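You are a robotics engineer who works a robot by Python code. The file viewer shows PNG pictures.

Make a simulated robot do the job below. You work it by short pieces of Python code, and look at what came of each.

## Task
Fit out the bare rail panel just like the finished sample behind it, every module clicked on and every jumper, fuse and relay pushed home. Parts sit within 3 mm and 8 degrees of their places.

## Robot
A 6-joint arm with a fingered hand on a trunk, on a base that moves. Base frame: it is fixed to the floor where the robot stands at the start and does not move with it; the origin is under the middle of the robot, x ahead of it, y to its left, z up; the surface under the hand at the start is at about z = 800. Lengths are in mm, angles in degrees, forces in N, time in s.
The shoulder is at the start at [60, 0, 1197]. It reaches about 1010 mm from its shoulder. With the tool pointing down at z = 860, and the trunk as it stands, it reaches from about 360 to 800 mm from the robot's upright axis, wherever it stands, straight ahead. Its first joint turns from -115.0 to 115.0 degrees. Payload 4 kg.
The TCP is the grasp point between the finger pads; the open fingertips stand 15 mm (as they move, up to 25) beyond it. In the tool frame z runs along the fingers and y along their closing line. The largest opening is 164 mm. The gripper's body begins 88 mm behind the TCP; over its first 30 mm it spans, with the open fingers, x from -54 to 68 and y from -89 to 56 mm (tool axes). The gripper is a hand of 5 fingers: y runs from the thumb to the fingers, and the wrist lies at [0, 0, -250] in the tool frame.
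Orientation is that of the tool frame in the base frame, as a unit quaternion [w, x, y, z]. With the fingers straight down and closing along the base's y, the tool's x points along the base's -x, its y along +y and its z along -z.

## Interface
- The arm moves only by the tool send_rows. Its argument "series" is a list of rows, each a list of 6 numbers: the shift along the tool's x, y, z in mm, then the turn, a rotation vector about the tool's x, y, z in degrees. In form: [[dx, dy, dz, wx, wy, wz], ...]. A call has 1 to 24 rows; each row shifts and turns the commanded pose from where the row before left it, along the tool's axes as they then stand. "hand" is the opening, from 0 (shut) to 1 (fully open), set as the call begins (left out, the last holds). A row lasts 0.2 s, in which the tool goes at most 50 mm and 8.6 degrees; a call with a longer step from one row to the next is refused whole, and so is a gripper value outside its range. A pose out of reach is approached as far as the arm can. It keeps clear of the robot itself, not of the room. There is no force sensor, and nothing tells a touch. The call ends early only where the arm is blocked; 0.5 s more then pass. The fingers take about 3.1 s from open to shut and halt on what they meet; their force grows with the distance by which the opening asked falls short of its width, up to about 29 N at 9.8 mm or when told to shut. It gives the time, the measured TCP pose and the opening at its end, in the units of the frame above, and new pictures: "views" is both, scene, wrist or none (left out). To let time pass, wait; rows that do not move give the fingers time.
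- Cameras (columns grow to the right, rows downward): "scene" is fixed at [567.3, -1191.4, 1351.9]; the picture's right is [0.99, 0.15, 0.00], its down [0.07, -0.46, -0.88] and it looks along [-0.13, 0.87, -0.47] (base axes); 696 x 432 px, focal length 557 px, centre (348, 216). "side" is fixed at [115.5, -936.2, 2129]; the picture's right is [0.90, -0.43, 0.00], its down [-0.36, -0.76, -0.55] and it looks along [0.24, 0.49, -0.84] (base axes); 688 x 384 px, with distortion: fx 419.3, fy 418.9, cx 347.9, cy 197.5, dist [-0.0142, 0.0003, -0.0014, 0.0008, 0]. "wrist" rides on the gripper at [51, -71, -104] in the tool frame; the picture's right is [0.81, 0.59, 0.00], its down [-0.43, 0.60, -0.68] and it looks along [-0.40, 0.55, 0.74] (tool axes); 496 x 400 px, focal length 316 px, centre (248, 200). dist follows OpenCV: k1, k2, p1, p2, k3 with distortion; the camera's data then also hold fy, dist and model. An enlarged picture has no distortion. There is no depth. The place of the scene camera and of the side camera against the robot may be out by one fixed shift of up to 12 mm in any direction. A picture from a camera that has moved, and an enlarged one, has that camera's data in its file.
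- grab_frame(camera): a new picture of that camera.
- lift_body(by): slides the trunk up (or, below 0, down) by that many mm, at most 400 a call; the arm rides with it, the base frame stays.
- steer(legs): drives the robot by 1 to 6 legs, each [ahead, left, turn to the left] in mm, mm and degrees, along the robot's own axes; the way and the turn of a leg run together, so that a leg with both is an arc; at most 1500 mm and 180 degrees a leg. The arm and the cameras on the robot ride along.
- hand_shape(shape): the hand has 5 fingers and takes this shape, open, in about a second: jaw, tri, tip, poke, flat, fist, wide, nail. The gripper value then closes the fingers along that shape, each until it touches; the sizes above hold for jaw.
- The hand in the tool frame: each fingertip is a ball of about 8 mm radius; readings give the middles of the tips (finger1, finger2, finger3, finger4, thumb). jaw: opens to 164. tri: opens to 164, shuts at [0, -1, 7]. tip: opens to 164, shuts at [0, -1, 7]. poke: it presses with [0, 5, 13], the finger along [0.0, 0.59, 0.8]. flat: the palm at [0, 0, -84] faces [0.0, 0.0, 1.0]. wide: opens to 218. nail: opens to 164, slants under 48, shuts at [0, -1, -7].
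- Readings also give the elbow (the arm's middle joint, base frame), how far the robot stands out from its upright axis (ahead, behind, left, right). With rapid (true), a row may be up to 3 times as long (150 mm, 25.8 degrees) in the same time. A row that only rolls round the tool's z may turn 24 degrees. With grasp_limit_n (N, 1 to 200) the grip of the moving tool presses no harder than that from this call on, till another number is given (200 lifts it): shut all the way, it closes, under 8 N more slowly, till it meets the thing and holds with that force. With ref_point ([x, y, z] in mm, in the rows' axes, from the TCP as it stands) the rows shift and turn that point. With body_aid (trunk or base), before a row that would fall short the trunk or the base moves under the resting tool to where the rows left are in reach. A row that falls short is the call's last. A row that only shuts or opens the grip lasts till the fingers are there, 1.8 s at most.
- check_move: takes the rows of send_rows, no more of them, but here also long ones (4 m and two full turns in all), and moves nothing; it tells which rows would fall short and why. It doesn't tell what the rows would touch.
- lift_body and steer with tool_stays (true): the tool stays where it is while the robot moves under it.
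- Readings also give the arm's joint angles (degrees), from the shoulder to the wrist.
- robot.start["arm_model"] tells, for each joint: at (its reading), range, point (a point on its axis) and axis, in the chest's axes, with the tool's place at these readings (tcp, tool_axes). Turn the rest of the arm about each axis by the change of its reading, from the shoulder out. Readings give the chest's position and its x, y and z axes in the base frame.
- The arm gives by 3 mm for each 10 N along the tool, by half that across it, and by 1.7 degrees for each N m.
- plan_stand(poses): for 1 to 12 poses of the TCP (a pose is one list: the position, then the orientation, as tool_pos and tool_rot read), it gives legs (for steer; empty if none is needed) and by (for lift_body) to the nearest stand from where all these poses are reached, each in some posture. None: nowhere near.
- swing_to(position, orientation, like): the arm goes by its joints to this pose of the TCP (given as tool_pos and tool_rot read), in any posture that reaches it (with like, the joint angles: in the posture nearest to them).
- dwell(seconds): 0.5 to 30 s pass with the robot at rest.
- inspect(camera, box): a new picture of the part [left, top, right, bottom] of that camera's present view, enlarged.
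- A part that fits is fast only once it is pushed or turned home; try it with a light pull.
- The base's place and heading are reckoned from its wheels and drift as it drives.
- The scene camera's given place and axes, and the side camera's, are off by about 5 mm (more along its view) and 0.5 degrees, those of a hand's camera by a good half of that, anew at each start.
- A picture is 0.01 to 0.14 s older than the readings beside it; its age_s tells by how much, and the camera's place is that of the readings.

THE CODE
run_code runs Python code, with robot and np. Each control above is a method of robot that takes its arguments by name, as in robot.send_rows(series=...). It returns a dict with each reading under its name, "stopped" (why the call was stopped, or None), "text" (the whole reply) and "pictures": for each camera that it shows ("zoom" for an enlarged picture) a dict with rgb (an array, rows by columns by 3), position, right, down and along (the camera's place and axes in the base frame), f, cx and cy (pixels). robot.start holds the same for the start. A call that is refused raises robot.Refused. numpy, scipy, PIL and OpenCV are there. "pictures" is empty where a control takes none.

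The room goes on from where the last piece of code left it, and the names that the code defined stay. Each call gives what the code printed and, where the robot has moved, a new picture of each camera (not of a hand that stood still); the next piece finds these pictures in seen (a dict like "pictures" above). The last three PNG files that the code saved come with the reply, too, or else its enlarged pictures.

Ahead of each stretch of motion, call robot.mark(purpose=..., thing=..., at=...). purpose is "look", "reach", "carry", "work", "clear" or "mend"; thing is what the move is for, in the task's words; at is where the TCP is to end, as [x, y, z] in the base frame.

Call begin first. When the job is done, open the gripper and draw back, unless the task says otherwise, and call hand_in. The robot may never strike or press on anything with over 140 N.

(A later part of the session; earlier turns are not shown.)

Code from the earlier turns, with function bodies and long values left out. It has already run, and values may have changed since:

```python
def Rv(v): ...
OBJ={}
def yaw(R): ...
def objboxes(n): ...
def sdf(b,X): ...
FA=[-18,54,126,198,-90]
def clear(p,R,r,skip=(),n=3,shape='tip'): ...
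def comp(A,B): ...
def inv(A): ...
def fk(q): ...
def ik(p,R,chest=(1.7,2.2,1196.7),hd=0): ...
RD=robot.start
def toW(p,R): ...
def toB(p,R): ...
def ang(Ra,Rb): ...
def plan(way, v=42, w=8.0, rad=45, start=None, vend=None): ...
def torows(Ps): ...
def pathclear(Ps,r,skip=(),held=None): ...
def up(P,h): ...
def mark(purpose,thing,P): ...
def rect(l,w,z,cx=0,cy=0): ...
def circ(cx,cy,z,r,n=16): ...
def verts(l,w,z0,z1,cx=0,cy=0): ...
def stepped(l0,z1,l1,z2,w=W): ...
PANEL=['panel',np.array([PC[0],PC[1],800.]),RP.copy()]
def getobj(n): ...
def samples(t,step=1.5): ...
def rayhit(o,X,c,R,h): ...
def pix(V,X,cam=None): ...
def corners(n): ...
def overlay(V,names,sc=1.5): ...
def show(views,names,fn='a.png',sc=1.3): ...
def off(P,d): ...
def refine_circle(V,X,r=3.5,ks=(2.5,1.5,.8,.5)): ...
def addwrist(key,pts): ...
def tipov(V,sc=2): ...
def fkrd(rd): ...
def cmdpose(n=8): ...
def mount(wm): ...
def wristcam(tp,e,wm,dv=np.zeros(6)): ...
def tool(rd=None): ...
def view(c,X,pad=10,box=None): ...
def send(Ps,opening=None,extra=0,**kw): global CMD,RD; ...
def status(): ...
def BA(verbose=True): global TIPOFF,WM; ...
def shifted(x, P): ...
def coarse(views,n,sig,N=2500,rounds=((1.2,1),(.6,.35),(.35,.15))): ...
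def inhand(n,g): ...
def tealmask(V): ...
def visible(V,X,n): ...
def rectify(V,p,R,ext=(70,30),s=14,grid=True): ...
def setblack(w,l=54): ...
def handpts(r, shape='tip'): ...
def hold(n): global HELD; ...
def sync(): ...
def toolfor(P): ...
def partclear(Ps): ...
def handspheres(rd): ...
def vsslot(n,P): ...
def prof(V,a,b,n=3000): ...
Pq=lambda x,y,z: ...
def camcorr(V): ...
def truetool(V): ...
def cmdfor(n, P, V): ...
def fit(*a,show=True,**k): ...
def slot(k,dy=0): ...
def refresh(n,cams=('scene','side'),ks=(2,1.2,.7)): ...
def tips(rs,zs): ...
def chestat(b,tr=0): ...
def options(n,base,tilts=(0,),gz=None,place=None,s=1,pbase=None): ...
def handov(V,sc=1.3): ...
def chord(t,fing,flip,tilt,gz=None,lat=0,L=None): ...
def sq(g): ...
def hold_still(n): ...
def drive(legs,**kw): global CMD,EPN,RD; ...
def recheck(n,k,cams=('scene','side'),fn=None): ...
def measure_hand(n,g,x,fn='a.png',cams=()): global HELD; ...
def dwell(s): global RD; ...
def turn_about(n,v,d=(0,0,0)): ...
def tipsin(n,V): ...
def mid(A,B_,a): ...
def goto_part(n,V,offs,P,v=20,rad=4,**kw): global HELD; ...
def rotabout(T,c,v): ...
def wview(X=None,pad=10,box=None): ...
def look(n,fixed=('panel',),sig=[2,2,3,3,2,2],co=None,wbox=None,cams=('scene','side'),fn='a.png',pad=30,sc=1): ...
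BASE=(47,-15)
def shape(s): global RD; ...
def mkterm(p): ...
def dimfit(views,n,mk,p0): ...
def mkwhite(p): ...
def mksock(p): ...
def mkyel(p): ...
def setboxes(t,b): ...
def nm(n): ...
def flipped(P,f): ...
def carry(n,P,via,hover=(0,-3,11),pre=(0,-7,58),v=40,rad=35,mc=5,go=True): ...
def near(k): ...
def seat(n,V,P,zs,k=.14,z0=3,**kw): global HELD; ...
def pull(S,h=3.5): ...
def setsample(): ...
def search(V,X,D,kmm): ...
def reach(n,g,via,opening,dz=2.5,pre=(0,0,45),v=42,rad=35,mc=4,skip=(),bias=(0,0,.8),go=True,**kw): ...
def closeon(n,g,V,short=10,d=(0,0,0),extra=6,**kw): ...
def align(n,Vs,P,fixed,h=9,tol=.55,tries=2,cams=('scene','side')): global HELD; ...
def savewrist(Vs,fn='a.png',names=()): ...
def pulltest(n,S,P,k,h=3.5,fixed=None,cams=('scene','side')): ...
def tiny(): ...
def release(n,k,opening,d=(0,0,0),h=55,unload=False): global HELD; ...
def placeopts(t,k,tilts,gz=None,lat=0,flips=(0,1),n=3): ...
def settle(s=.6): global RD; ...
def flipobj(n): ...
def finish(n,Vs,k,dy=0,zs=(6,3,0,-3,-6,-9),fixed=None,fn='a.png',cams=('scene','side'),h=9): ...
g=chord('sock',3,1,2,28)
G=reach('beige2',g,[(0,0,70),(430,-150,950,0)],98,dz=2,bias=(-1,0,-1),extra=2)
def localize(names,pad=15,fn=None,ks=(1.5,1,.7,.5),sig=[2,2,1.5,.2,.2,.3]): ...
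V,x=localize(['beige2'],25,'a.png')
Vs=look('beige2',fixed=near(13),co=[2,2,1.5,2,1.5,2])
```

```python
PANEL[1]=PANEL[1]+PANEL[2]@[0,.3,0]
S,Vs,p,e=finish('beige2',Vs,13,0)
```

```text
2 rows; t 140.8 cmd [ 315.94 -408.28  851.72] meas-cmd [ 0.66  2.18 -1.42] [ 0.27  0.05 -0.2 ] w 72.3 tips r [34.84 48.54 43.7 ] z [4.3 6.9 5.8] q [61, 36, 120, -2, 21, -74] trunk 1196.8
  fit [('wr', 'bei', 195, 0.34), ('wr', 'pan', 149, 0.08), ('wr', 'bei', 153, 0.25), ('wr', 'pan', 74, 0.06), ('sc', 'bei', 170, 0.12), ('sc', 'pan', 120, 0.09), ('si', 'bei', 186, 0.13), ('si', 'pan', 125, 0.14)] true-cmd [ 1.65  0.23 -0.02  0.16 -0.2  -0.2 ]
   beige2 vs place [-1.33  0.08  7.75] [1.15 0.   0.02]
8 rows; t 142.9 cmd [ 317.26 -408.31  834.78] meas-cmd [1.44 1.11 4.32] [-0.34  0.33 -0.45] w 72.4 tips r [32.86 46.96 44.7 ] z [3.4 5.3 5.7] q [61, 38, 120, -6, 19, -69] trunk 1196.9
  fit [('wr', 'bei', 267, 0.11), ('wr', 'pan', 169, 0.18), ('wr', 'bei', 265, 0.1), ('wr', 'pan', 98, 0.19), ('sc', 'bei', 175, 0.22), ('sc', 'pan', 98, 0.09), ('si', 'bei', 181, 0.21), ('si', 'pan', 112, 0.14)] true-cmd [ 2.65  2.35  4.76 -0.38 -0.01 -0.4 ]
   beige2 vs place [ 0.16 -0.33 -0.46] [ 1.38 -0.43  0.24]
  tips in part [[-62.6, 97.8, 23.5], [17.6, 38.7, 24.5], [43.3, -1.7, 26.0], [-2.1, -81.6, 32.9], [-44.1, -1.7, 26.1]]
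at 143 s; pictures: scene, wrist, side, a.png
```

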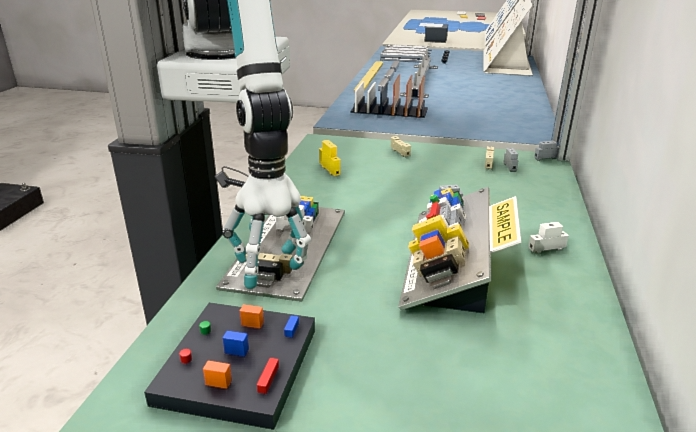

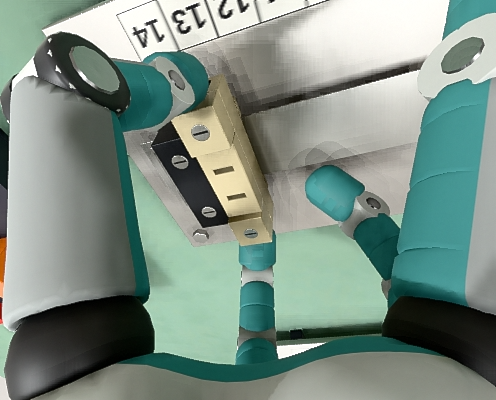

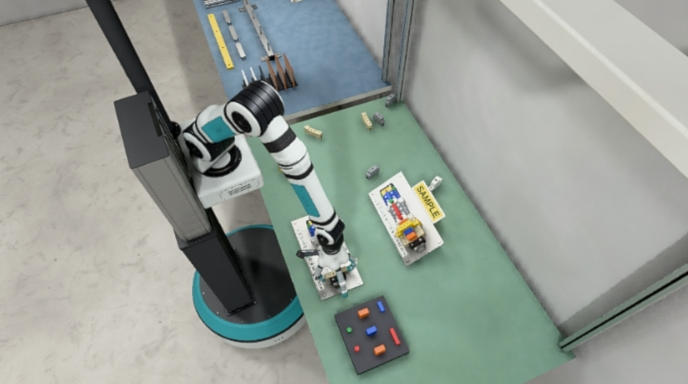

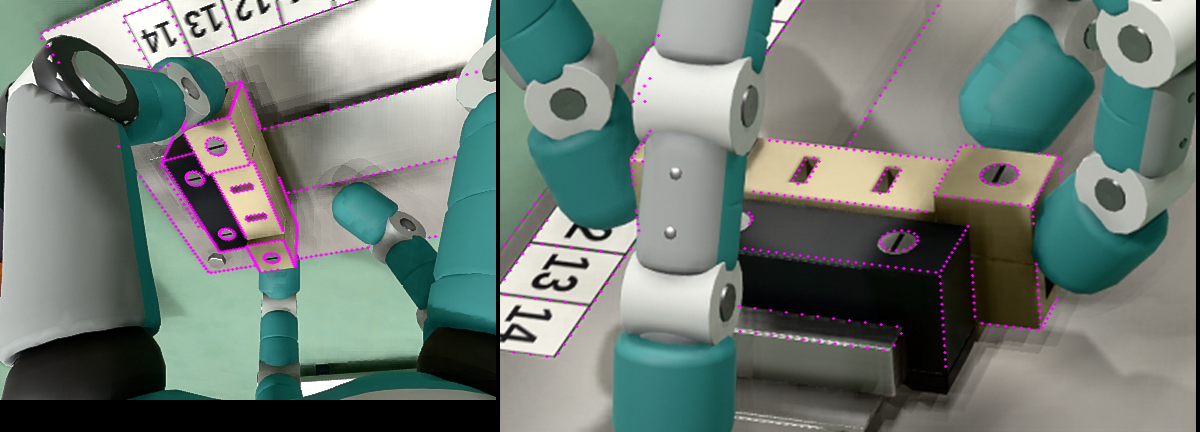

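```python
def pull(S,h=3.5):
    T=tool(); E=up(S,h); send([T,((T[0]+E[0])/2,S[1]),E])
Vs,p,e=pulltest('beige2',S,slot(13),13,h=0.5); assert p[2]<.5 and abs(e[1])<1
release('beige2',13,94,(0,0,-1.5))
placeopts('sock',12,(5,),28,flips=(1,)); placeopts('sock',10,(8,11),28,flips=(1,))
g=chord('sock',3,1,5,28)
G=reach('beige1',g,[(0,0,75),(440,-130,950,0)],98,dz=1.5,bias=(-.5,1.5,0),extra=2)
V,x=localize(['beige1'],25,'a.png'); print('needed',OBJ['beige1'][2].T@(G[0]-truetool(V)[0])); recheck('beige2',13); recheck('black1',14)
```

```text
2 rows; t 143.8 cmd [ 317.28 -407.77  844.28] meas-cmd [-1.28  0.87 -3.38] [ 0.25  0.17 -0.19] w 71.1 tips r [30.78 47.68 43.9 ] z [3.  5.7 6.8] q [61, 37, 120, -5, 19, -71] trunk 1196.5
  fit [('wr', 'bei', 265, 0.12), ('wr', 'pan', 174, 0.18), ('wr', 'bei', 253, 0.1), ('wr', 'pan', 98, 0.18), ('sc', 'bei', 168, 0.2), ('sc', 'pan', 94, 0.09), ('si', 'bei', 192, 0.2), ('si', 'pan', 122, 0.14)] true-cmd [ 1.94  2.24 -2.39  0.1  -0.06 -0.25]
   beige2 vs place [ 0.11 -0.45 -0.36] [ 0.59 -0.32  0.21]
3 rows; t 144.9 cmd [ 317.28 -407.77  842.78] meas-cmd [ 0.42 -0.03 -1.28] [ 0.23  0.33 -0.13] w 91.0 tips r [45.99 57.8  54.7 ] z [6.2 6.2 7.3] q [61, 37, 120, -5, 19, -70] trunk 1196.8
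 place 12 fing 2 s -1 tilt 5 sq [(2.1, 'beige2', 'tht'), (2.9, 'beige2', 'tht'), (11.0, 'rail', 'f3t')] open [(6.4, 'beige2', 'f2t'), (6.4, 'beige2', 'f2t')] (array([ 58.,  36., 124., -11.,  16., 154.]), 0.0)
 place 12 fing 3 s -1 tilt 5 sq [(2.3, 'beige2', 'tht'), (3.0, 'beige2', 'tht'), (11.0, 'rail', 'f2t')] open [(6.4, 'beige2', 'tht'), (6.4, 'beige2', 'tht')] (array([ 58.,  36., 124., -11.,  16., -62.]), 0.0)
 place 10 fing 2 s -1 tilt 8 sq [(2.0, 'black1', 'f1'), (4.9, 'white1', 'f4'), (5.5, 'beige2', 'f1')] open [(1.0, 'white1', 'f3t'), (11.5, 'rail', 'f3t')] (array([ 54.,  34., 131., -25.,  11., 172.]), 3.4)
 place 10 fing 2 s -1 tilt 11 sq [(2.9, 'panel', 'f4'), (3.4, 'white1', 'f4'), (6.1, 'black1', 'f1')] open [(0.2, 'white1', 'f3m'), (9.3, 'panel', 'f3t')] (array([ 55.,  33., 131., -26.,  10., 172.]), 17.5)
 place 10 fing 3 s -1 tilt 8 sq [(2.0, 'black1', 'f4'), (4.7, 'white1', 'f1'), (5.5, 'beige2', 'f4')] open [(1.7, 'white1', 'f2t'), (11.6, 'rail', 'f2t')] (array([ 54.,  34., 131., -30.,  10., -39.]), 0.0)
 place 10 fing 3 s -1 tilt 11 sq [(2.9, 'panel', 'f1'), (3.3, 'white1', 'f1'), (6.1, 'black1', 'f4')] open [(1.0, 'white1', 'f2m'), (9.3, 'panel', 'f2t')] (array([ 52.,  33., 133., -53.,   9., -15.]), 0.0)
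21 hand [(15.5, 'table', 'f2t', 19), (21.4, 'beige2', 'f3t', 1), (32.9, 'black1', 'f3t', 1)] q4 [-5, -3, -2, -1, -1, 0, 2, 2] q5 [19, 27, 24, 24, 21, 18, 18, 14] q6 [-71, -76, -86, -92, -98, -104, -115, -117] ikerr 0.0
22 rows; t 150.1 cmd [489.77 187.73 835.14] meas-cmd [-2.97  0.87  0.46] [ 0.35  0.07 -0.12] w 97.7 tips r [56.88 57.38 57.1 ] z [7.1 6.7 6. ] q [-27, 36, 125, 3, 13, -118] trunk 1196.7
 resid [(wrist, beige1, 305, 0.12)]
  true-cmd [-3.07  1.81  0.93  0.27  0.12 -0.12] yaw 123.8
needed [-1.68 -1.96 -2.43]
 resid [(scene, beige2, 265, 0.12), (side, beige2, 276, 0.11)]
   beige2 vs place [-0.13 -0.49  0.07] [1.84 0.05 0.46]
 resid [(scene, black1, 166, 0.11), (side, black1, 153, 0.14)]
   black1 vs place [-0.25  0.51 -0.1 ] [ 2.3  -0.12  0.07]
at 150 s; pictures: scene, wrist, side, a.png
```

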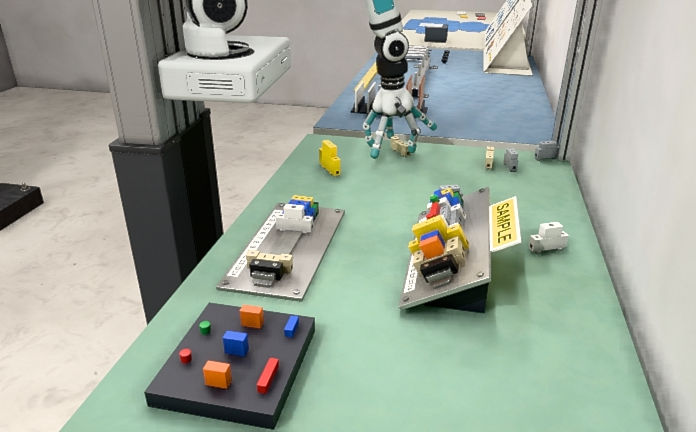

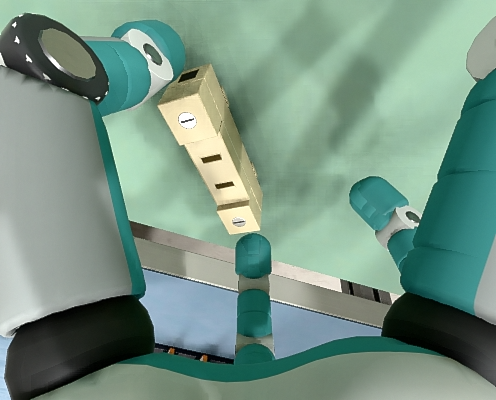

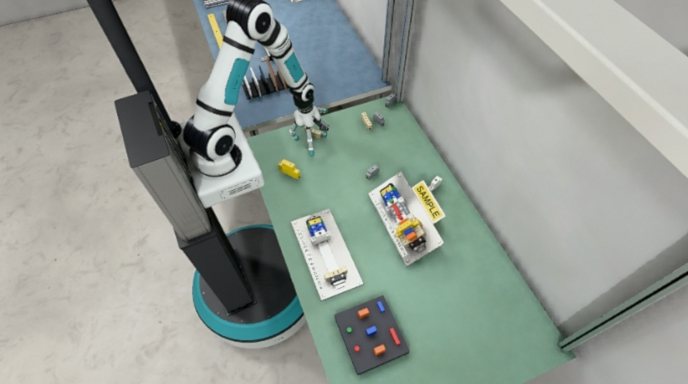

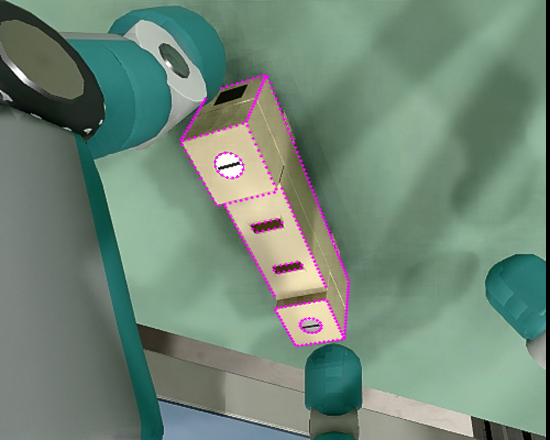

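```python
closeon('beige1',g,V,short=14,d=(0,0.7,-.5),grasp_limit_n=24)
Vs=measure_hand('beige1',g,x); tipsin('beige1',Vs[0])
```

```text
corr [-1.66 -1.26 -2.93]
1 rows; t 150.7 cmd [491.74 187.06 832.21] meas-cmd [-1.54 -0.66  0.99] [-0.05  0.24 -0.02] w 97.7 tips r [56.88 57.38 57.1 ] z [7.1 6.7 6. ] q [-27, 37, 124, 1, 13, -115] trunk 1196.7
7 rows; t 153.0 cmd [491.74 187.06 832.21] meas-cmd [-1.94 -0.66  1.29] [ 0.    0.14 -0.02] w 72.1 tips r [34.34 49.   43.71] z [4.8 7.7 6.1] q [-27, 37, 124, 1, 13, -116] trunk 1196.7
 resid [(wrist, beige1, 272, 0.07)]
  in hand vs plan: shift [3.16 1.53 0.64] turn [-0.66 -0.12 -0.17]
  tips in part [[-60.5, 92.0, 24.2], [16.4, 42.0, 26.2], [43.6, -0.7, 26.5], [-2.7, -90.7, 41.5], [-45.0, 0.9, 28.1]]
at 153 s; pictures: scene, wrist, side, a.png
```

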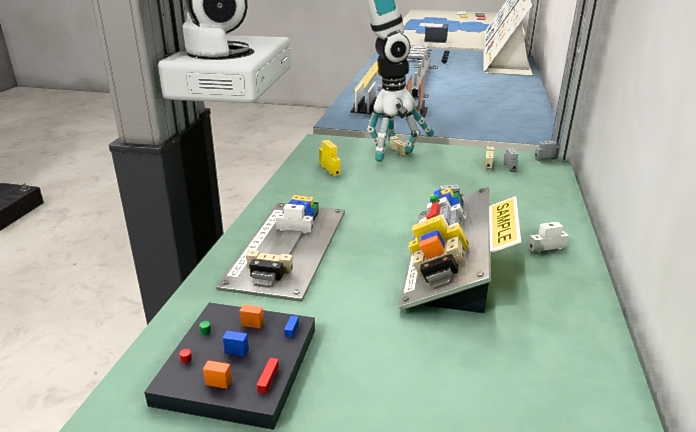

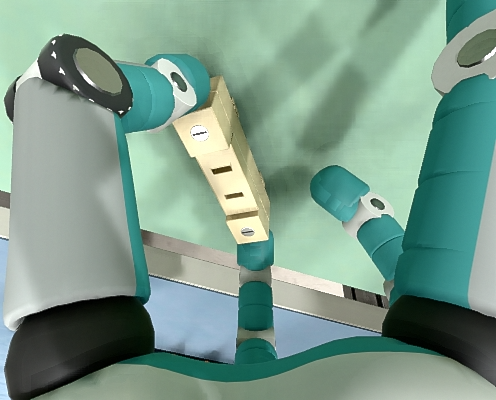

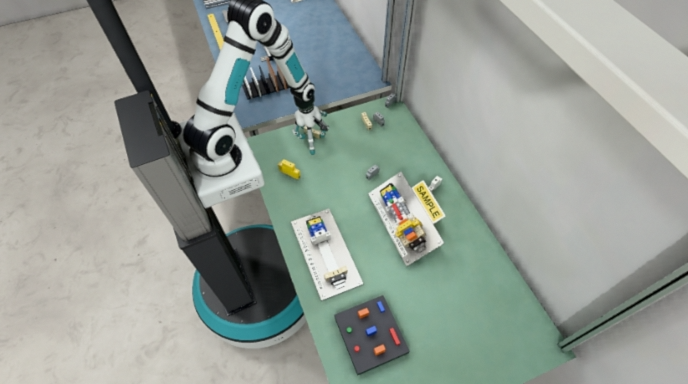

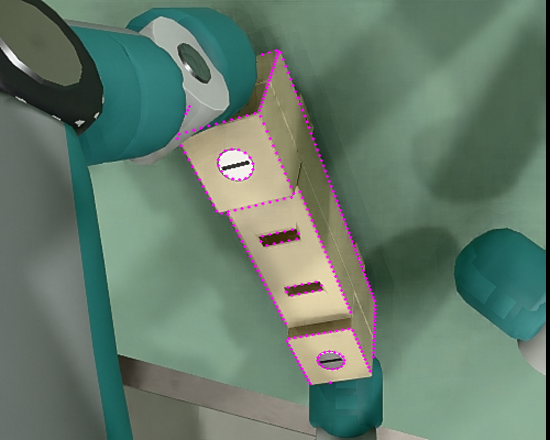

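```python
carry('beige1',slot(12),[(0,0,75),(440,-200,935,0)],hover=(0,3.5,12),pre=(0,7,52)); settle()
Vs=look('beige1',fixed=near(12),co=[2,2,2,2,1.5,1.5]); vsslot('beige1',slot(12)); tipsin('beige1',Vs[0])
```

```text
21 hand [(2.7, 'beige2', 'f3t', 19), (22.8, 'rail', 'f2t', 19), (24.7, 'black1', 'f3t', 19)] part [(3.7, 'beige2', 20), (5.2, 'rail', 20), (12.6, 'panel', 20)] q5 [14, 21, 19, 23, 21, 17, 17] q6 [-116, -108, -96, -87, -75, -65, -65] ikerr 0.0
Traceback (most recent call last):
  File "code99", line 1, in <module>
    carry('beige1',slot(12),[(0,0,75),(440,-200,935,0)],hover=(0,3.5,12),pre=(0,7,52)); settle()
    ~~~~~^^^^^^^^^^^^^^^^^^^^^^^^^^^^^^^^^^^^^^^^^^^^^^^^^^^^^^^^^^^^^^^^^^^^^^^^^^^^^
  File "code64", line 12, in carry
    assert c1[0][0]>mc and c2[0][0]>.8 and max(q[1] for q in qs)<1
           ^^^^^^^^^^^^^^^^^^^^^^^^^^^^^^^^^^^^^^^^^^^^^^^^^^^^^^^
AssertionError
at 153 s; pictures: none, as the robot has not moved
```

```python
carry('beige1',slot(12),[(0,0,75),(440,-200,935,0)],hover=(0,3.5,12),pre=(0,7,52),mc=2); settle()
Vs=look('beige1',fixed=near(12),co=[2,2,2,2,1.5,1.5]); vsslot('beige1',slot(12)); tipsin('beige1',Vs[0])
```

```text
21 hand [(2.7, 'beige2', 'f3t', 19), (22.8, 'rail', 'f2t', 19), (24.7, 'black1', 'f3t', 19)] part [(3.7, 'beige2', 20), (5.2, 'rail', 20), (12.6, 'panel', 20)] q5 [14, 21, 19, 23, 21, 17, 17] q6 [-116, -108, -96, -87, -75, -65, -65] ikerr 0.0
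20 rows; t 158.0 cmd [ 317.57 -382.87  853.78] meas-cmd [-2.17  1.37 -1.48] [0.09 0.15 0.19] w 71.4 tips r [34.34 49.   43.41] z [4.8 7.7 7.2] q [59, 34, 125, -9, 17, -65] trunk 1196.5
  fit [('wr', 'bei', 275, 0.13), ('wr', 'pan', 193, 0.06), ('wr', 'bei', 268, 0.1), ('wr', 'pan', 83, 0.08), ('sc', 'bei', 160, 0.13), ('sc', 'pan', 95, 0.13), ('si', 'bei', 198, 0.15), ('si', 'pan', 98, 0.16)] true-cmd [ 0.01  1.43 -0.19  0.22  0.01  0.24]
   beige1 vs place [-2.8   3.39 10.93] [0.28 0.11 0.1 ]
  tips in part [[-58.4, 89.9, 22.4], [16.8, 42.3, 26.2], [44.1, -0.4, 26.6], [-1.5, -89.8, 40.9], [-44.2, 1.2, 27.0]]
at 159 s; pictures: scene, wrist, side, a.png
```

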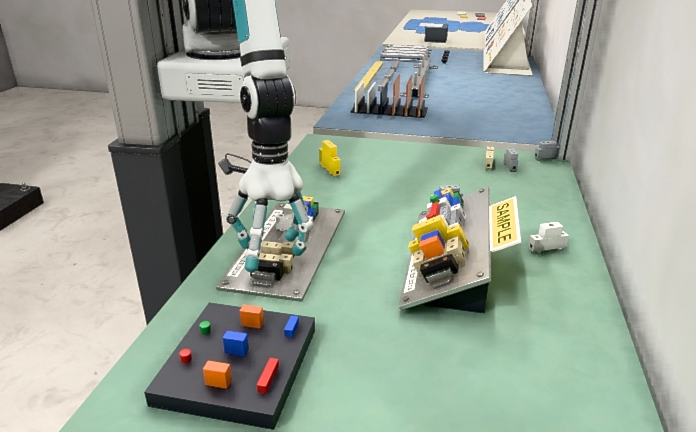

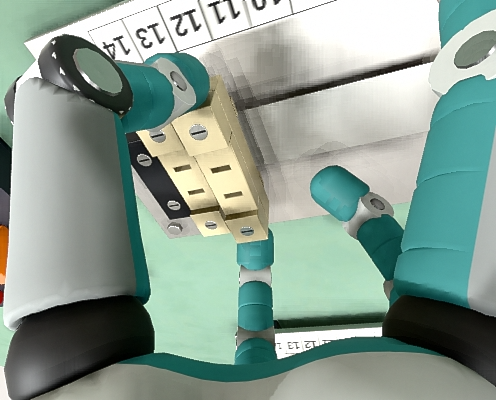

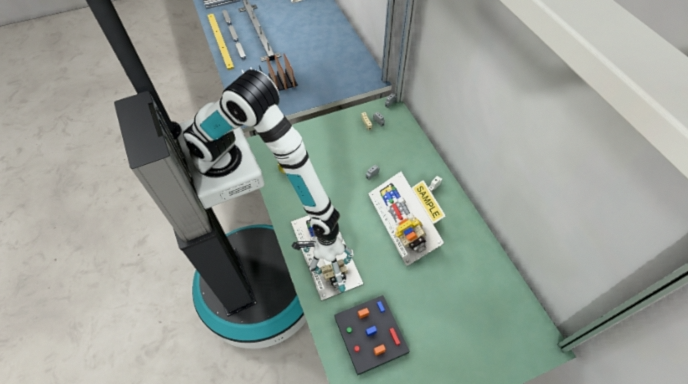

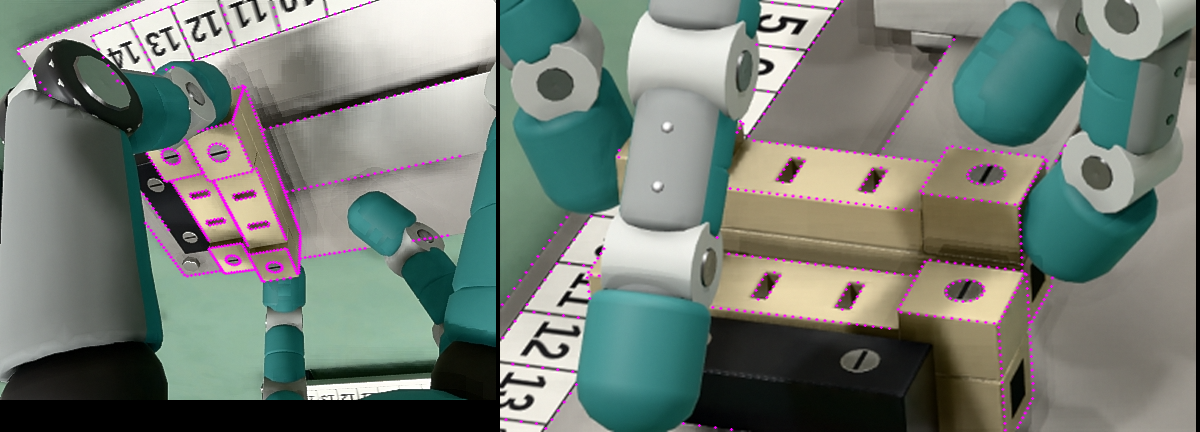

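```python
S,Vs,p,e=finish('beige1',Vs,12,dy=0)
if abs(p[2])<1.2:
    Vs,p,e=pulltest('beige1',S,slot(12),12,h=0.5); tipsin('beige1',Vs[0])
```

```text
2 rows; t 159.3 cmd [ 320.12 -386.31  851.79] meas-cmd [-0.82  1.11 -1.69] [0.29 0.31 0.2 ] w 71.4 tips r [34.34 49.   43.41] z [4.8 7.7 7.2] q [59, 34, 124, -9, 17, -65] trunk 1196.5
  fit [('wr', 'bei', 273, 0.11), ('wr', 'pan', 181, 0.08), ('wr', 'bei', 270, 0.1), ('wr', 'pan', 86, 0.08), ('sc', 'bei', 169, 0.16), ('sc', 'pan', 98, 0.07), ('si', 'bei', 169, 0.15), ('si', 'pan', 113, 0.12)] true-cmd [ 1.22  2.1  -0.44  0.3   0.08  0.27]
   beige1 vs place [1.2  0.64 8.66] [-0.05  0.01  0.13]
8 rows; t 161.4 cmd [ 318.87 -387.71  834.14] meas-cmd [ 1.23 -0.29  5.06] [-0.18  0.35  0.09] w 72.9 tips r [33.45 47.53 44.9 ] z [4. 6. 5.] q [59, 36, 123, -10, 15, -63] trunk 1196.9
  fit [('wr', 'bei', 274, 0.08), ('wr', 'pan', 159, 0.06), ('wr', 'bei', 276, 0.07), ('wr', 'pan', 66, 0.11), ('sc', 'bei', 107, 0.08), ('sc', 'pan', 95, 0.09), ('si', 'bei', 165, 0.15), ('si', 'pan', 105, 0.12)] true-cmd [2.04 1.21 5.46 0.02 0.19 0.37]
   beige1 vs place [-0.17 -0.4   0.22] [2.28 0.1  0.13]
  tips in part [[-57.3, 89.5, 15.5], [17.9, 40.9, 22.2], [43.7, -0.3, 25.1], [-0.7, -89.5, 41.6], [-44.3, -0.3, 26.2]]
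2 rows; t 162.3 cmd [ 318.92 -386.94  843.64] meas-cmd [-0.22  0.84 -1.84] [0.33 0.26 0.42] w 72.3 tips r [35.03 49.27 44.2 ] z [4.2 7.5 7. ] q [59, 36, 124, -9, 16, -65] trunk 1196.2
  fit [('wr', 'bei', 273, 0.08), ('wr', 'pan', 162, 0.06), ('wr', 'bei', 269, 0.09), ('wr', 'pan', 67, 0.1), ('sc', 'bei', 162, 0.13), ('sc', 'pan', 94, 0.1), ('si', 'bei', 160, 0.15), ('si', 'pan', 108, 0.12)] true-cmd [ 1.47  1.57 -1.53  0.51  0.18  0.46]
   beige1 vs place [-0.04 -0.54  0.15] [ 0.01 -0.11  0.18]
  tips in part [[-57.9, 90.1, 22.5], [18.2, 42.5, 26.2], [44.9, -0.1, 25.8], [-1.2, -89.9, 39.7], [-44.4, 0.6, 26.8]]
at 162 s; pictures: scene, wrist, side, a.png
```

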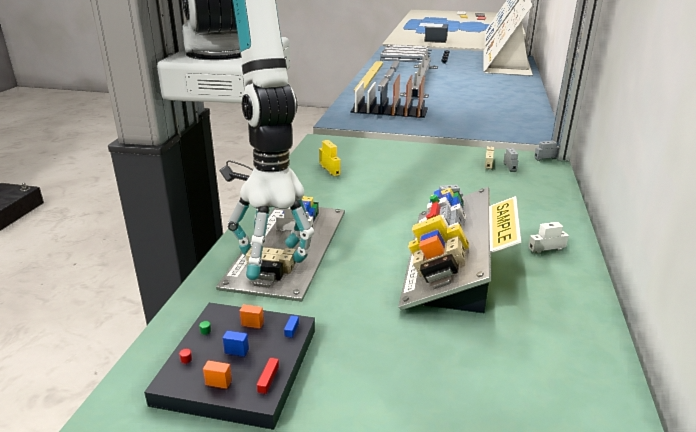

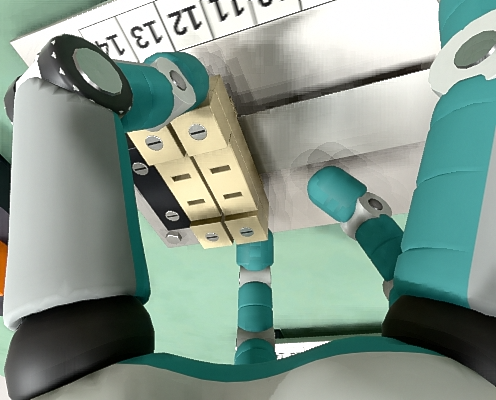

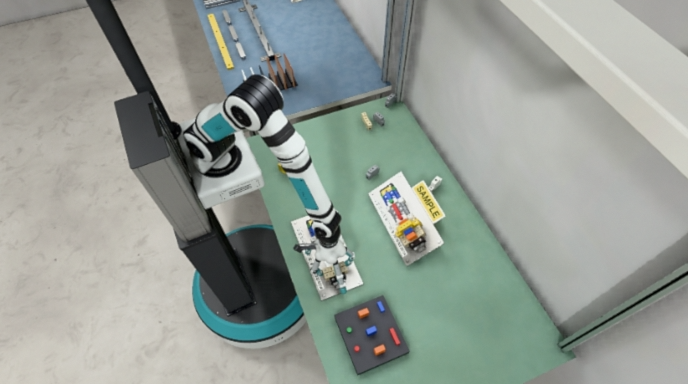

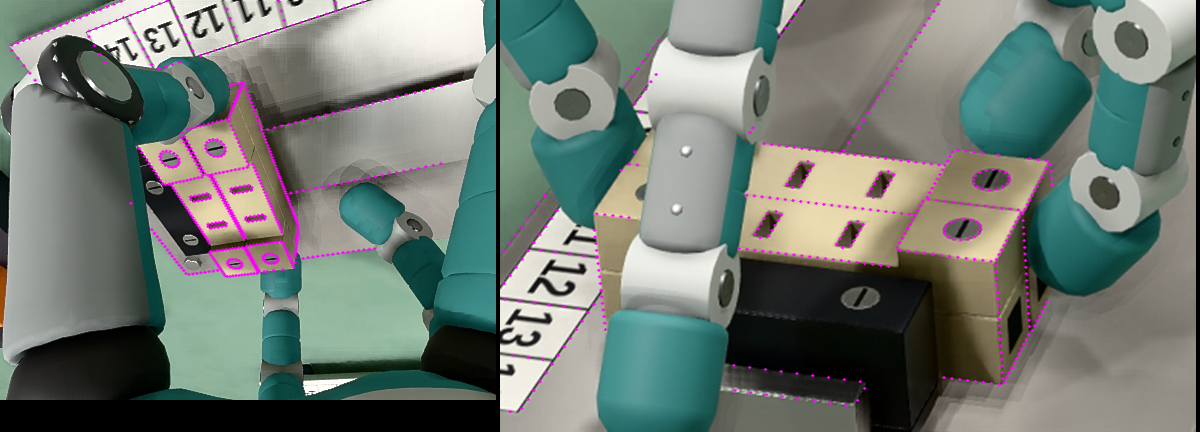

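```python
release('beige1',12,94)
for m in ['beige3','grey2']: print(m,OBJ[m][1],yaw(OBJ[m][2]))
options('beige3',BASE,tilts=(5,8,11),gz=28)
placeopts('sock',10,(5,8,11),gz=28,flips=(1,))
tiny()
```

```text
3 rows; t 164.4 cmd [ 318.92 -386.94  843.64] meas-cmd [0.28 0.04 0.26] [0.33 0.25 0.17] w 93.7 tips r [54.52 55.46 54.8 ] z [7.1 6.9 6.4] q [59, 35, 124, -9, 16, -65] trunk 1196.4
beige3 [730.11 156.79 800.  ] 83.98439911459707
grey2 [781.33 142.26 800.  ] 102.11299534378546
beige3 fing 2 flip 0 tilt 5 open (7.7, 'grey2', 'f3t') squeezed (-7.0, 'grey2', 'f3t') (array([-14.,  66.,  62.,   2.,  56., -53.]), 0.0) 0.0
beige3 fing 2 flip 0 tilt 8 open (7.5, 'grey2', 'f3t') squeezed (-7.0, 'grey2', 'f3t') (array([-14.,  69.,  57.,   3.,  61., -54.]), 0.0) 0.0
beige3 fing 2 flip 0 tilt 11 open (7.2, 'grey2', 'f3t') squeezed (-6.9, 'grey2', 'f3t') (array([-13.,  72.,  52.,   4.,  67., -55.]), 0.0) 0.0
beige3 fing 2 flip 1 tilt 5 open (14.0, 'table', 'f3t') squeezed (1.1, 'grey2', 'f1') (array([-17.,  56.,  83.,  -3.,  37., 133.]), 0.0) 0.0
beige3 fing 2 flip 1 tilt 8 open (10.7, 'table', 'f3t') squeezed (2.2, 'grey2', 'f1') (array([-17.,  55.,  86.,  -6.,  32., 136.]), 0.0) 0.0
beige3 fing 2 flip 1 tilt 11 open (7.5, 'table', 'f3t') squeezed (3.5, 'table', 'f4') (array([-18.,  54.,  88.,  -9.,  28., 139.]), 0.0) 0.0
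beige3 fing 3 flip 0 tilt 5 open (-11.2, 'grey2', 'f2t') squeezed (-12.9, 'grey2', 'f2t') (array([-14.,  66.,  62.,   2.,  56.,  91.]), 0.0) 0.0
beige3 fing 3 flip 0 tilt 8 open (-11.3, 'grey2', 'f2t') squeezed (-11.1, 'grey2', 'f2t') (array([-14.,  69.,  57.,   3.,  61.,  90.]), 0.0) 0.0
beige3 fing 3 flip 0 tilt 11 open (-11.5, 'grey2', 'f2t') squeezed (-12.0, 'grey2', 'f2t') (array([-13.,  72.,  52.,   4.,  67.,  89.]), 0.0) 0.0
beige3 fing 3 flip 1 tilt 5 open (14.0, 'table', 'f2t') squeezed (1.1, 'grey2', 'f4') (array([-17.,  56.,  83.,  -3.,  37., -83.]), 0.0) 0.0
beige3 fing 3 flip 1 tilt 8 open (10.7, 'table', 'f2t') squeezed (2.2, 'grey2', 'f4') (array([-17.,  55.,  86.,  -6.,  32., -80.]), 0.0) 0.0
beige3 fing 3 flip 1 tilt 11 open (7.5, 'table', 'f2t') squeezed (3.5, 'table', 'f1') (array([-18.,  54.,  88.,  -9.,  28., -77.]), 0.0) 0.0
 place 10 fing 2 s -1 tilt 5 sq [(-1.8, 'black1', 'f1'), (2.8, 'beige2', 'f1'), (5.4, 'beige2', 'f1')] open [(1.6, 'white1', 'f3t'), (12.8, 'white1', 'f3m')] (array([ 55.,  34., 129., -14.,  13., 160.]), 0.0)
 place 10 fing 2 s -1 tilt 8 sq [(2.2, 'black1', 'f1'), (4.7, 'beige2', 'f1'), (4.9, 'white1', 'f4')] open [(1.0, 'white1', 'f3t'), (11.5, 'rail', 'f3t')] (array([ 54.,  34., 131., -25.,  11., 172.]), 3.4)
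 place 10 fing 2 s -1 tilt 11 sq [(2.9, 'panel', 'f4'), (3.4, 'white1', 'f4'), (6.2, 'beige2', 'f1')] open [(0.2, 'white1', 'f3m'), (9.3, 'panel', 'f3t')] (array([ 55.,  33., 131., -26.,  10., 172.]), 17.5)
 place 10 fing 3 s -1 tilt 5 sq [(-1.8, 'black1', 'f4'), (2.8, 'beige2', 'f4'), (5.4, 'beige2', 'f4')] open [(2.3, 'white1', 'f2t'), (12.9, 'white1', 'f2m')] (array([ 55.,  34., 129., -14.,  13., -56.]), 0.0)
 place 10 fing 3 s -1 tilt 8 sq [(2.2, 'black1', 'f4'), (4.7, 'beige2', 'f4'), (4.7, 'white1', 'f1')] open [(1.7, 'white1', 'f2t'), (11.6, 'rail', 'f2t')] (array([ 54.,  34., 131., -30.,  10., -39.]), 0.0)
 place 10 fing 3 s -1 tilt 11 sq [(2.9, 'panel', 'f1'), (3.3, 'white1', 'f1'), (6.2, 'beige2', 'f4')] open [(1.0, 'white1', 'f2m'), (9.3, 'panel', 'f2t')] (array([ 52.,  33., 133., -53.,   9., -15.]), 0.0)
at 164 s; pictures: scene, wrist, side, z.png
```

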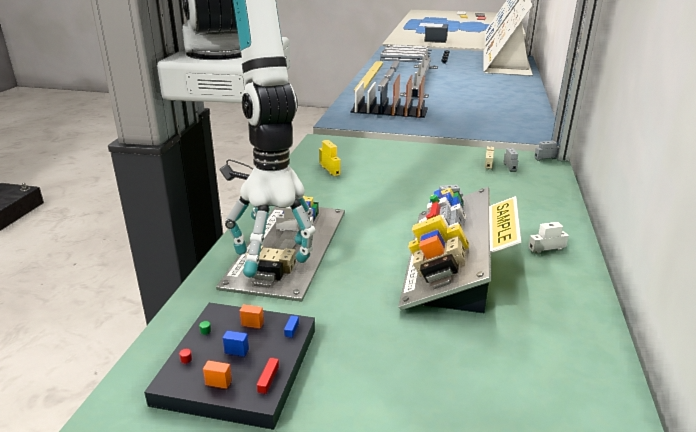

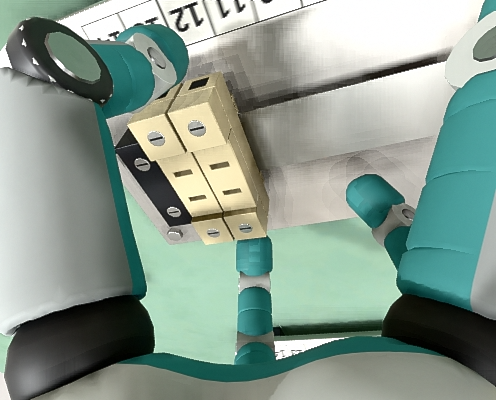

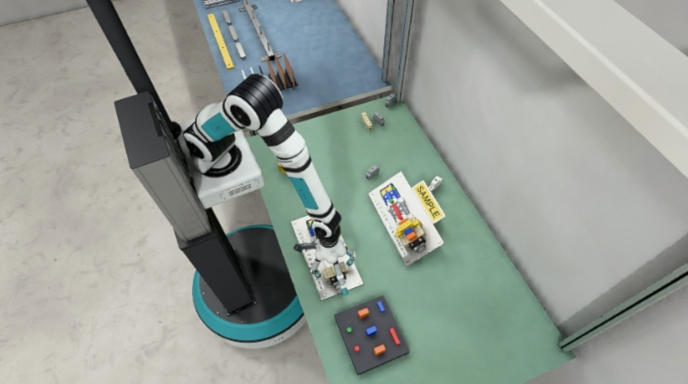

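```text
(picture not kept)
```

```python
print(FA)
g=chord('sock',3,1,7,28.5); G=comp(OBJ['beige3'][1:],g[:2])
P_,R_,L_=handpts(sq(g),'tip'); X=comp(inv(OBJ['beige3'][1:]),G); Y=X[0]+P_@X[1].T
for y,r,l in zip(Y,R_,L_):
    if l.startswith(('f4','f2')): print(l,y.round(0),round(r,1))
print(RD['fingertips'])
```

```text
[-18, 54, 126, 198, -90]
f2p [ 25.  60. 117.] 11.0
f2p [ 27.  63. 106.] 11.0
f2p [30. 65. 96.] 11.0
f2p [33. 68. 86.] 11.0
f2p [35. 70. 75.] 11.0
f2p [38. 73. 65.] 11.0
f2m [38. 73. 65.] 11.0
f2m [36. 69. 59.] 10.7
f2m [34. 66. 54.] 10.4
f2m [33. 63. 48.] 10.1
f2m [31. 60. 43.] 9.8
f2m [29. 57. 37.] 9.5
f2t [29. 57. 37.] 10.0
f2t [27. 53. 34.] 10.0
f2t [25. 50. 31.] 10.0
f2t [22. 46. 27.] 10.0
f4 [  0. -15. 126.] 11.0
f4 [  0. -20. 120.] 10.9
f4 [  0. -25. 113.] 10.8
f4 [  0. -29. 106.] 10.8
f4 [  0. -34. 100.] 10.7
f4 [  0. -39.  93.] 10.6
f4 [  0. -44.  87.] 10.5
f4 [  0. -49.  80.] 10.5
f4 [  0. -54.  74.] 10.4
f4 [  0. -58.  67.] 10.3
f4 [  0. -63.  61.] 10.2
f4 [  0. -68.  54.] 10.2
f4 [  0. -73.  48.] 10.1
f4 [  0. -78.  41.] 10.0
[[110.4, -34.6, -7.9], [31.5, 44.5, 7.1], [-32.7, 44.8, 6.9], [-112.4, -37.5, -9.9], [-0.7, -54.8, 6.4]]
at 164 s; pictures: none, as the robot has not moved
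```

```python
FT_sock=Vs[0]['rd']['fingertips']; print(FT_sock)
for tilt in (4,5,6,7,8):
    for gz in (28,29):
        g=chord('sock',3,1,tilt,gz); G=comp(slot(10),g[:2]); G2=comp(OBJ['beige3'][1:],g[:2])
        print(tilt,gz,'place',clear(*off(G,[0,0,-3]),FT_sock,n=3),clear(*G,54,n=1),ik(*G,chestat(BASE))[0],'pick',clear(*G2,FT_sock,['beige3'],n=2))
```

```text
[[89.7, -29.0, 5.0], [20.5, 28.4, 4.2], [-28.2, 40.4, 7.5], [-99.7, -31.7, 0.3], [0.4, -44.2, 7.0]]
4 28 place [(3.7, 'black1', 'f4'), (6.2, 'white1', 'f1'), (10.6, 'rail', 'f2t')] [(3.0, 'white1', 'f2t')] [ 55.  34. 129. -10.  14. -60.] pick [(10.0, 'grey2', 'f4'), (14.6, 'table', 'f1')]
4 29 place [(4.5, 'black1', 'f4'), (6.5, 'white1', 'f1'), (11.5, 'rail', 'f2t')] [(3.3, 'white1', 'f2t')] [ 55.  34. 129. -10.  14. -60.] pick [(10.7, 'grey2', 'f4'), (15.6, 'table', 'f1')]
5 28 place [(4.9, 'black1', 'f4'), (5.9, 'white1', 'f1'), (9.8, 'rail', 'f2t')] [(2.5, 'white1', 'f2t')] [ 55.  34. 129. -14.  13. -56.] pick [(10.5, 'grey2', 'f4'), (13.0, 'table', 'f1')]
5 29 place [(5.7, 'black1', 'f4'), (6.1, 'white1', 'f1'), (10.8, 'rail', 'f2t')] [(2.8, 'white1', 'f2t')] [ 55.  34. 130. -14.  13. -56.] pick [(11.0, 'grey2', 'f4'), (14.0, 'table', 'f1')]
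6 28 place [(5.7, 'white1', 'f1'), (6.1, 'black1', 'f4'), (9.0, 'rail', 'f2t')] [(2.2, 'white1', 'f2t')] [ 55.  34. 130. -19.  12. -51.] pick [(10.8, 'grey2', 'f4'), (11.4, 'table', 'f1')]
6 29 place [(5.8, 'white1', 'f1'), (7.0, 'black1', 'f4'), (10.0, 'rail', 'f2t')] [(2.4, 'white1', 'f2t')] [ 55.  34. 130. -18.  12. -51.] pick [(11.4, 'grey2', 'f4'), (12.4, 'table', 'f1')]
7 28 place [(5.0, 'white1', 'f1'), (7.4, 'black1', 'f4'), (8.2, 'panel', 'f1')] [(2.0, 'white1', 'f2t')] [ 54.  34. 131. -24.  11. -46.] pick [(9.8, 'table', 'f1'), (11.2, 'grey2', 'f4')]
7 29 place [(5.5, 'white1', 'f1'), (8.3, 'black1', 'f4'), (9.2, 'panel', 'f1')] [(2.1, 'white1', 'f2t')] [ 54.  33. 131. -23.  11. -46.] pick [(10.8, 'table', 'f1'), (11.8, 'grey2', 'f4')]
8 28 place [(4.4, 'white1', 'f1'), (6.6, 'panel', 'f1'), (7.5, 'rail', 'f2t')] [(1.9, 'white1', 'f2t')] [ 54.  34. 131. -30.  10. -39.] pick [(8.2, 'table', 'f1'), (11.6, 'grey2', 'f4')]
8 29 place [(4.8, 'white1', 'f1'), (7.6, 'panel', 'f1'), (8.5, 'rail', 'f2t')] [(1.9, 'white1', 'f2t')] [ 54.  33. 131. -29.  11. -40.] pick [(9.2, 'table', 'f1'), (12.2, 'grey2', 'f4')]
at 164 s; pictures: none, as the robot has not moved
```

```python
g=chord('sock',3,1,5,28)
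G=reach('beige3',g,[(0,0,60),(440,-150,935,0)],98,pre=(0,0,55),skip=['beige1','beige2'],mc=3); settle()
V,x=localize(['beige3','grey2'],fn='a.png'); tipsin('beige3',V)
```

```text
22 hand [(15.7, 'table', 'f2t', 20), (24.0, 'grey2', 'f4', 20), (29.6, 'smods', 'f4', 10)] q4 [-9, -7, -8, -8, -7, -5, -4, -3, -3] q5 [16, 22, 21, 23, 25, 30, 38, 37, 37] q6 [-64, -68, -66, -62, -63, -70, -80, -83, -83] ikerr 0.0
21 rows; t 169.6 cmd [714.37 158.44 835.34] meas-cmd [ 3.63 -1.74  0.06] [-0.02  0.19  0.19] w 97.7 tips r [56.64 56.73 56.7 ] z [6.8 7.5 7. ] q [-16, 55, 83, -3, 36, -83] trunk 1197.7
 resid [(wrist, beige3, 309, 0.09), (wrist, grey2, 101, 0.13)]
  true-cmd [2.69 1.2  1.92 0.04 0.38 0.08] yaw 83.9
  tips in part [[-67.4, 108.0, 38.5], [35.0, 58.2, 26.8], [55.8, -3.6, 31.1], [1.9, -103.1, 57.4], [-52.6, -4.5, 31.7]]
at 170 s; pictures: scene, wrist, side, a.png
```

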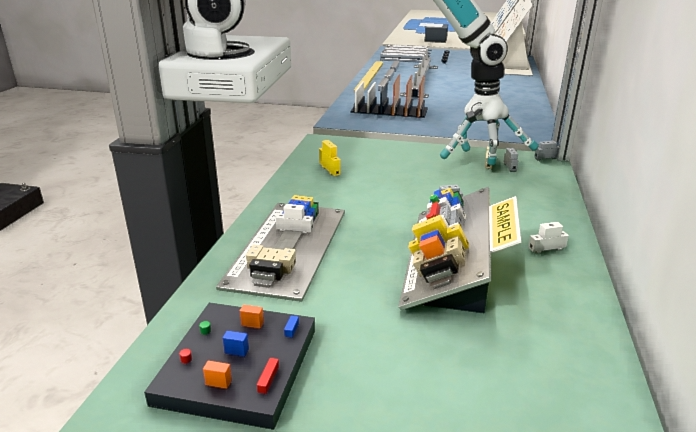

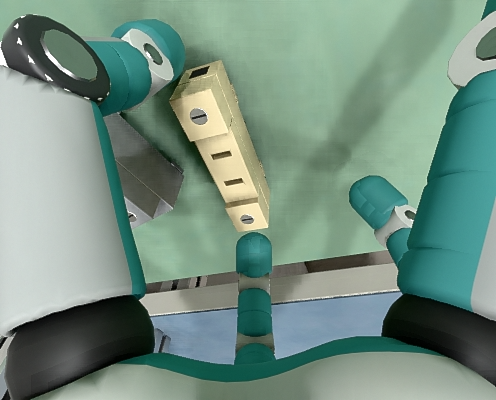

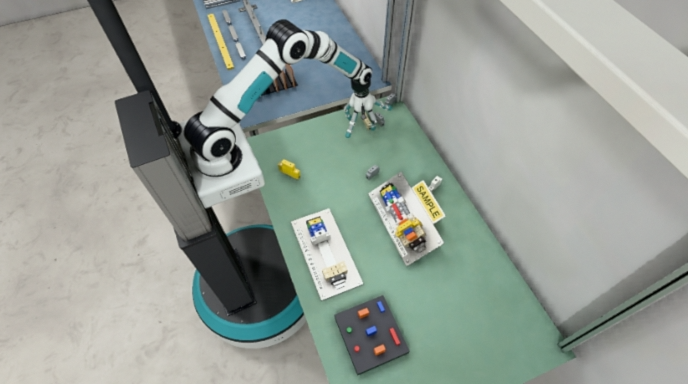

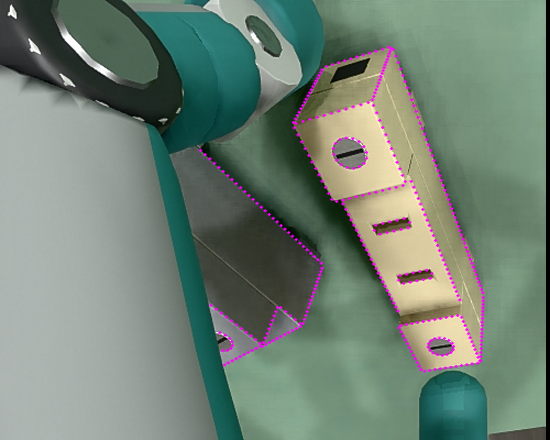

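```python
closeon('beige3',g,V,short=14,d=(0,0.7,0),grasp_limit_n=24)
Vs=measure_hand('beige3',g,x); tipsin('beige3',Vs[0])
carry('beige3',slot(10),[(0,0,75),(440,-130,935,0)],hover=(0,0,12),pre=(0,0,52),mc=2,go=False)
```

```text
corr [-1.45  3.25 -3.62]
1 rows; t 170.8 cmd [710.99 157.35 831.72] meas-cmd [2.51 0.35 0.98] [-0.14 -0.02  0.15] w 97.7 tips r [56.64 56.73 56.7 ] z [6.8 7.5 7. ] q [-16, 55, 84, -3, 35, -83] trunk 1197.7
7 rows; t 173.3 cmd [710.99 157.35 831.72] meas-cmd [2.61 0.35 0.88] [-0.03  0.11  0.14] w 71.1 tips r [32.57 47.98 44.  ] z [3.4 7.2 7.8] q [-16, 55, 84, -3, 35, -83] trunk 1197.7
 resid [(wrist, beige3, 267, 0.06)]
  in hand vs plan: shift [ 2.8   0.5  -0.42] turn [-0.24  0.43 -0.25]
  tips in part [[-58.8, 91.1, 22.6], [16.8, 40.9, 28.7], [43.4, 2.1, 28.3], [-2.6, -80.2, 37.0], [-44.6, 0.8, 27.2]]
22 hand [(11.7, 'black1', 'f4', 20), (13.2, 'beige2', 'f4', 20), (15.7, 'white1', 'f2m', 20)] part [(5.2, 'rail', 21), (11.5, 'white1', 17), (12.6, 'panel', 21)] q5 [35, 36, 27, 22, 19, 16, 14] q6 [-82, -77, -64, -58, -61, -62, -60] ikerr 0.0
at 173 s; pictures: scene, wrist, side, a.png
```

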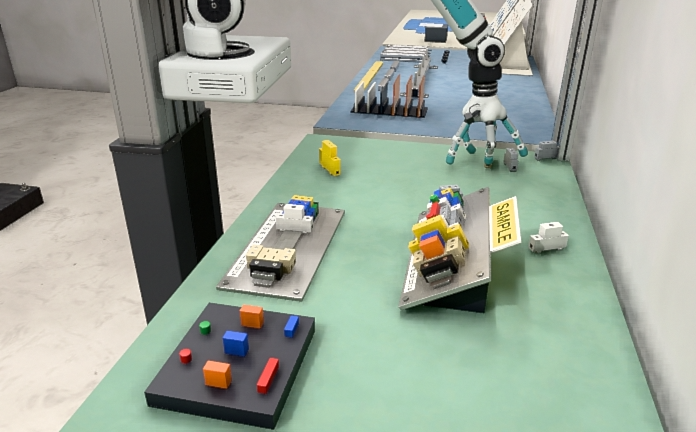

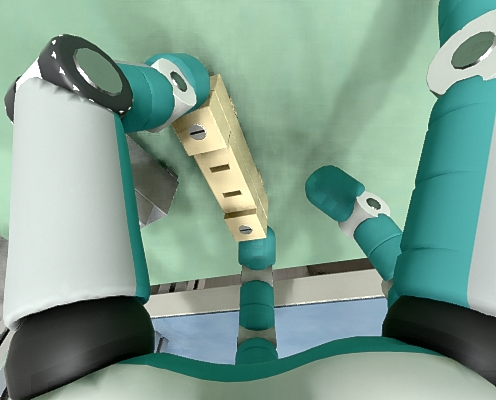

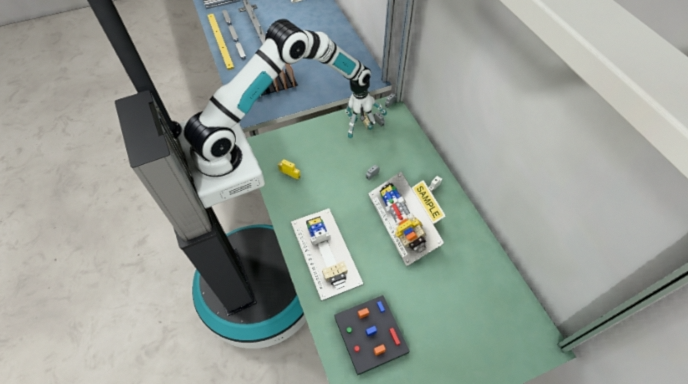

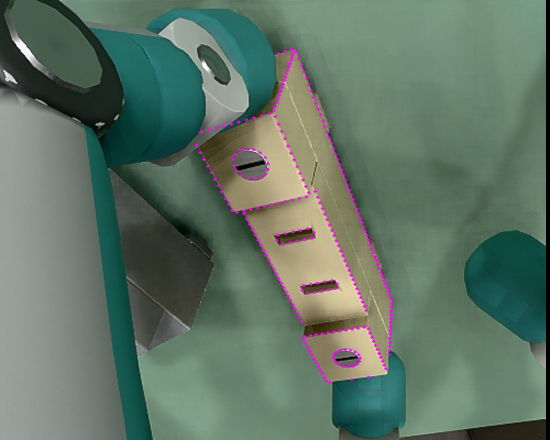

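```python
P10=(slot(10)[0],slot(10)[1]@Rv([-2,0,0]))
carry('beige3',P10,[(0,0,75),(440,-130,935,0)],hover=(0,0,12),pre=(0,0,55),mc=2); settle()
Vs=look('beige3',fixed=('panel','beige1','white1'),co=[2,2,2,2,1.5,1.5]); vsslot('beige3',slot(10)); tipsin('beige3',Vs[0])
```

```text
22 hand [(13.1, 'white1', 'f2m', 20), (14.2, 'beige2', 'f4', 20), (14.4, 'black1', 'f4', 20)] part [(5.0, 'rail', 21), (12.4, 'panel', 21), (13.7, 'white1', 17)] q5 [35, 36, 27, 22, 18, 13, 12] q6 [-82, -76, -62, -54, -56, -54, -51] ikerr 0.0
21 rows; t 178.7 cmd [ 319.96 -348.21  854.15] meas-cmd [-1.36 -0.09 -0.35] [0.22 0.18 0.05] w 71.4 tips r [33.96 47.98 44.  ] z [5.2 7.2 7.8] q [55, 31, 131, -18, 12, -52] trunk 1197.0
  fit [('wr', 'bei', 275, 0.15), ('wr', 'pan', 169, 0.16), ('wr', 'bei', 275, 0.11), ('wr', 'pan', 56, 0.14), ('sc', 'bei', 206, 0.2), ('sc', 'pan', 66, 0.17), ('si', 'bei', 226, 0.15), ('si', 'pan', 110, 0.21)] true-cmd [ 0.57  1.36  0.62  0.1  -0.11  0.23]
   beige3 vs place [-2.19 -0.47 11.69] [-1.02 -0.53 -0.18]
  tips in part [[-58.3, 90.3, 22.2], [18.3, 44.7, 26.3], [44.8, 2.1, 27.3], [-0.2, -76.0, 37.8], [-44.8, 0.5, 28.5]]
at 179 s; pictures: scene, wrist, side, a.png
```

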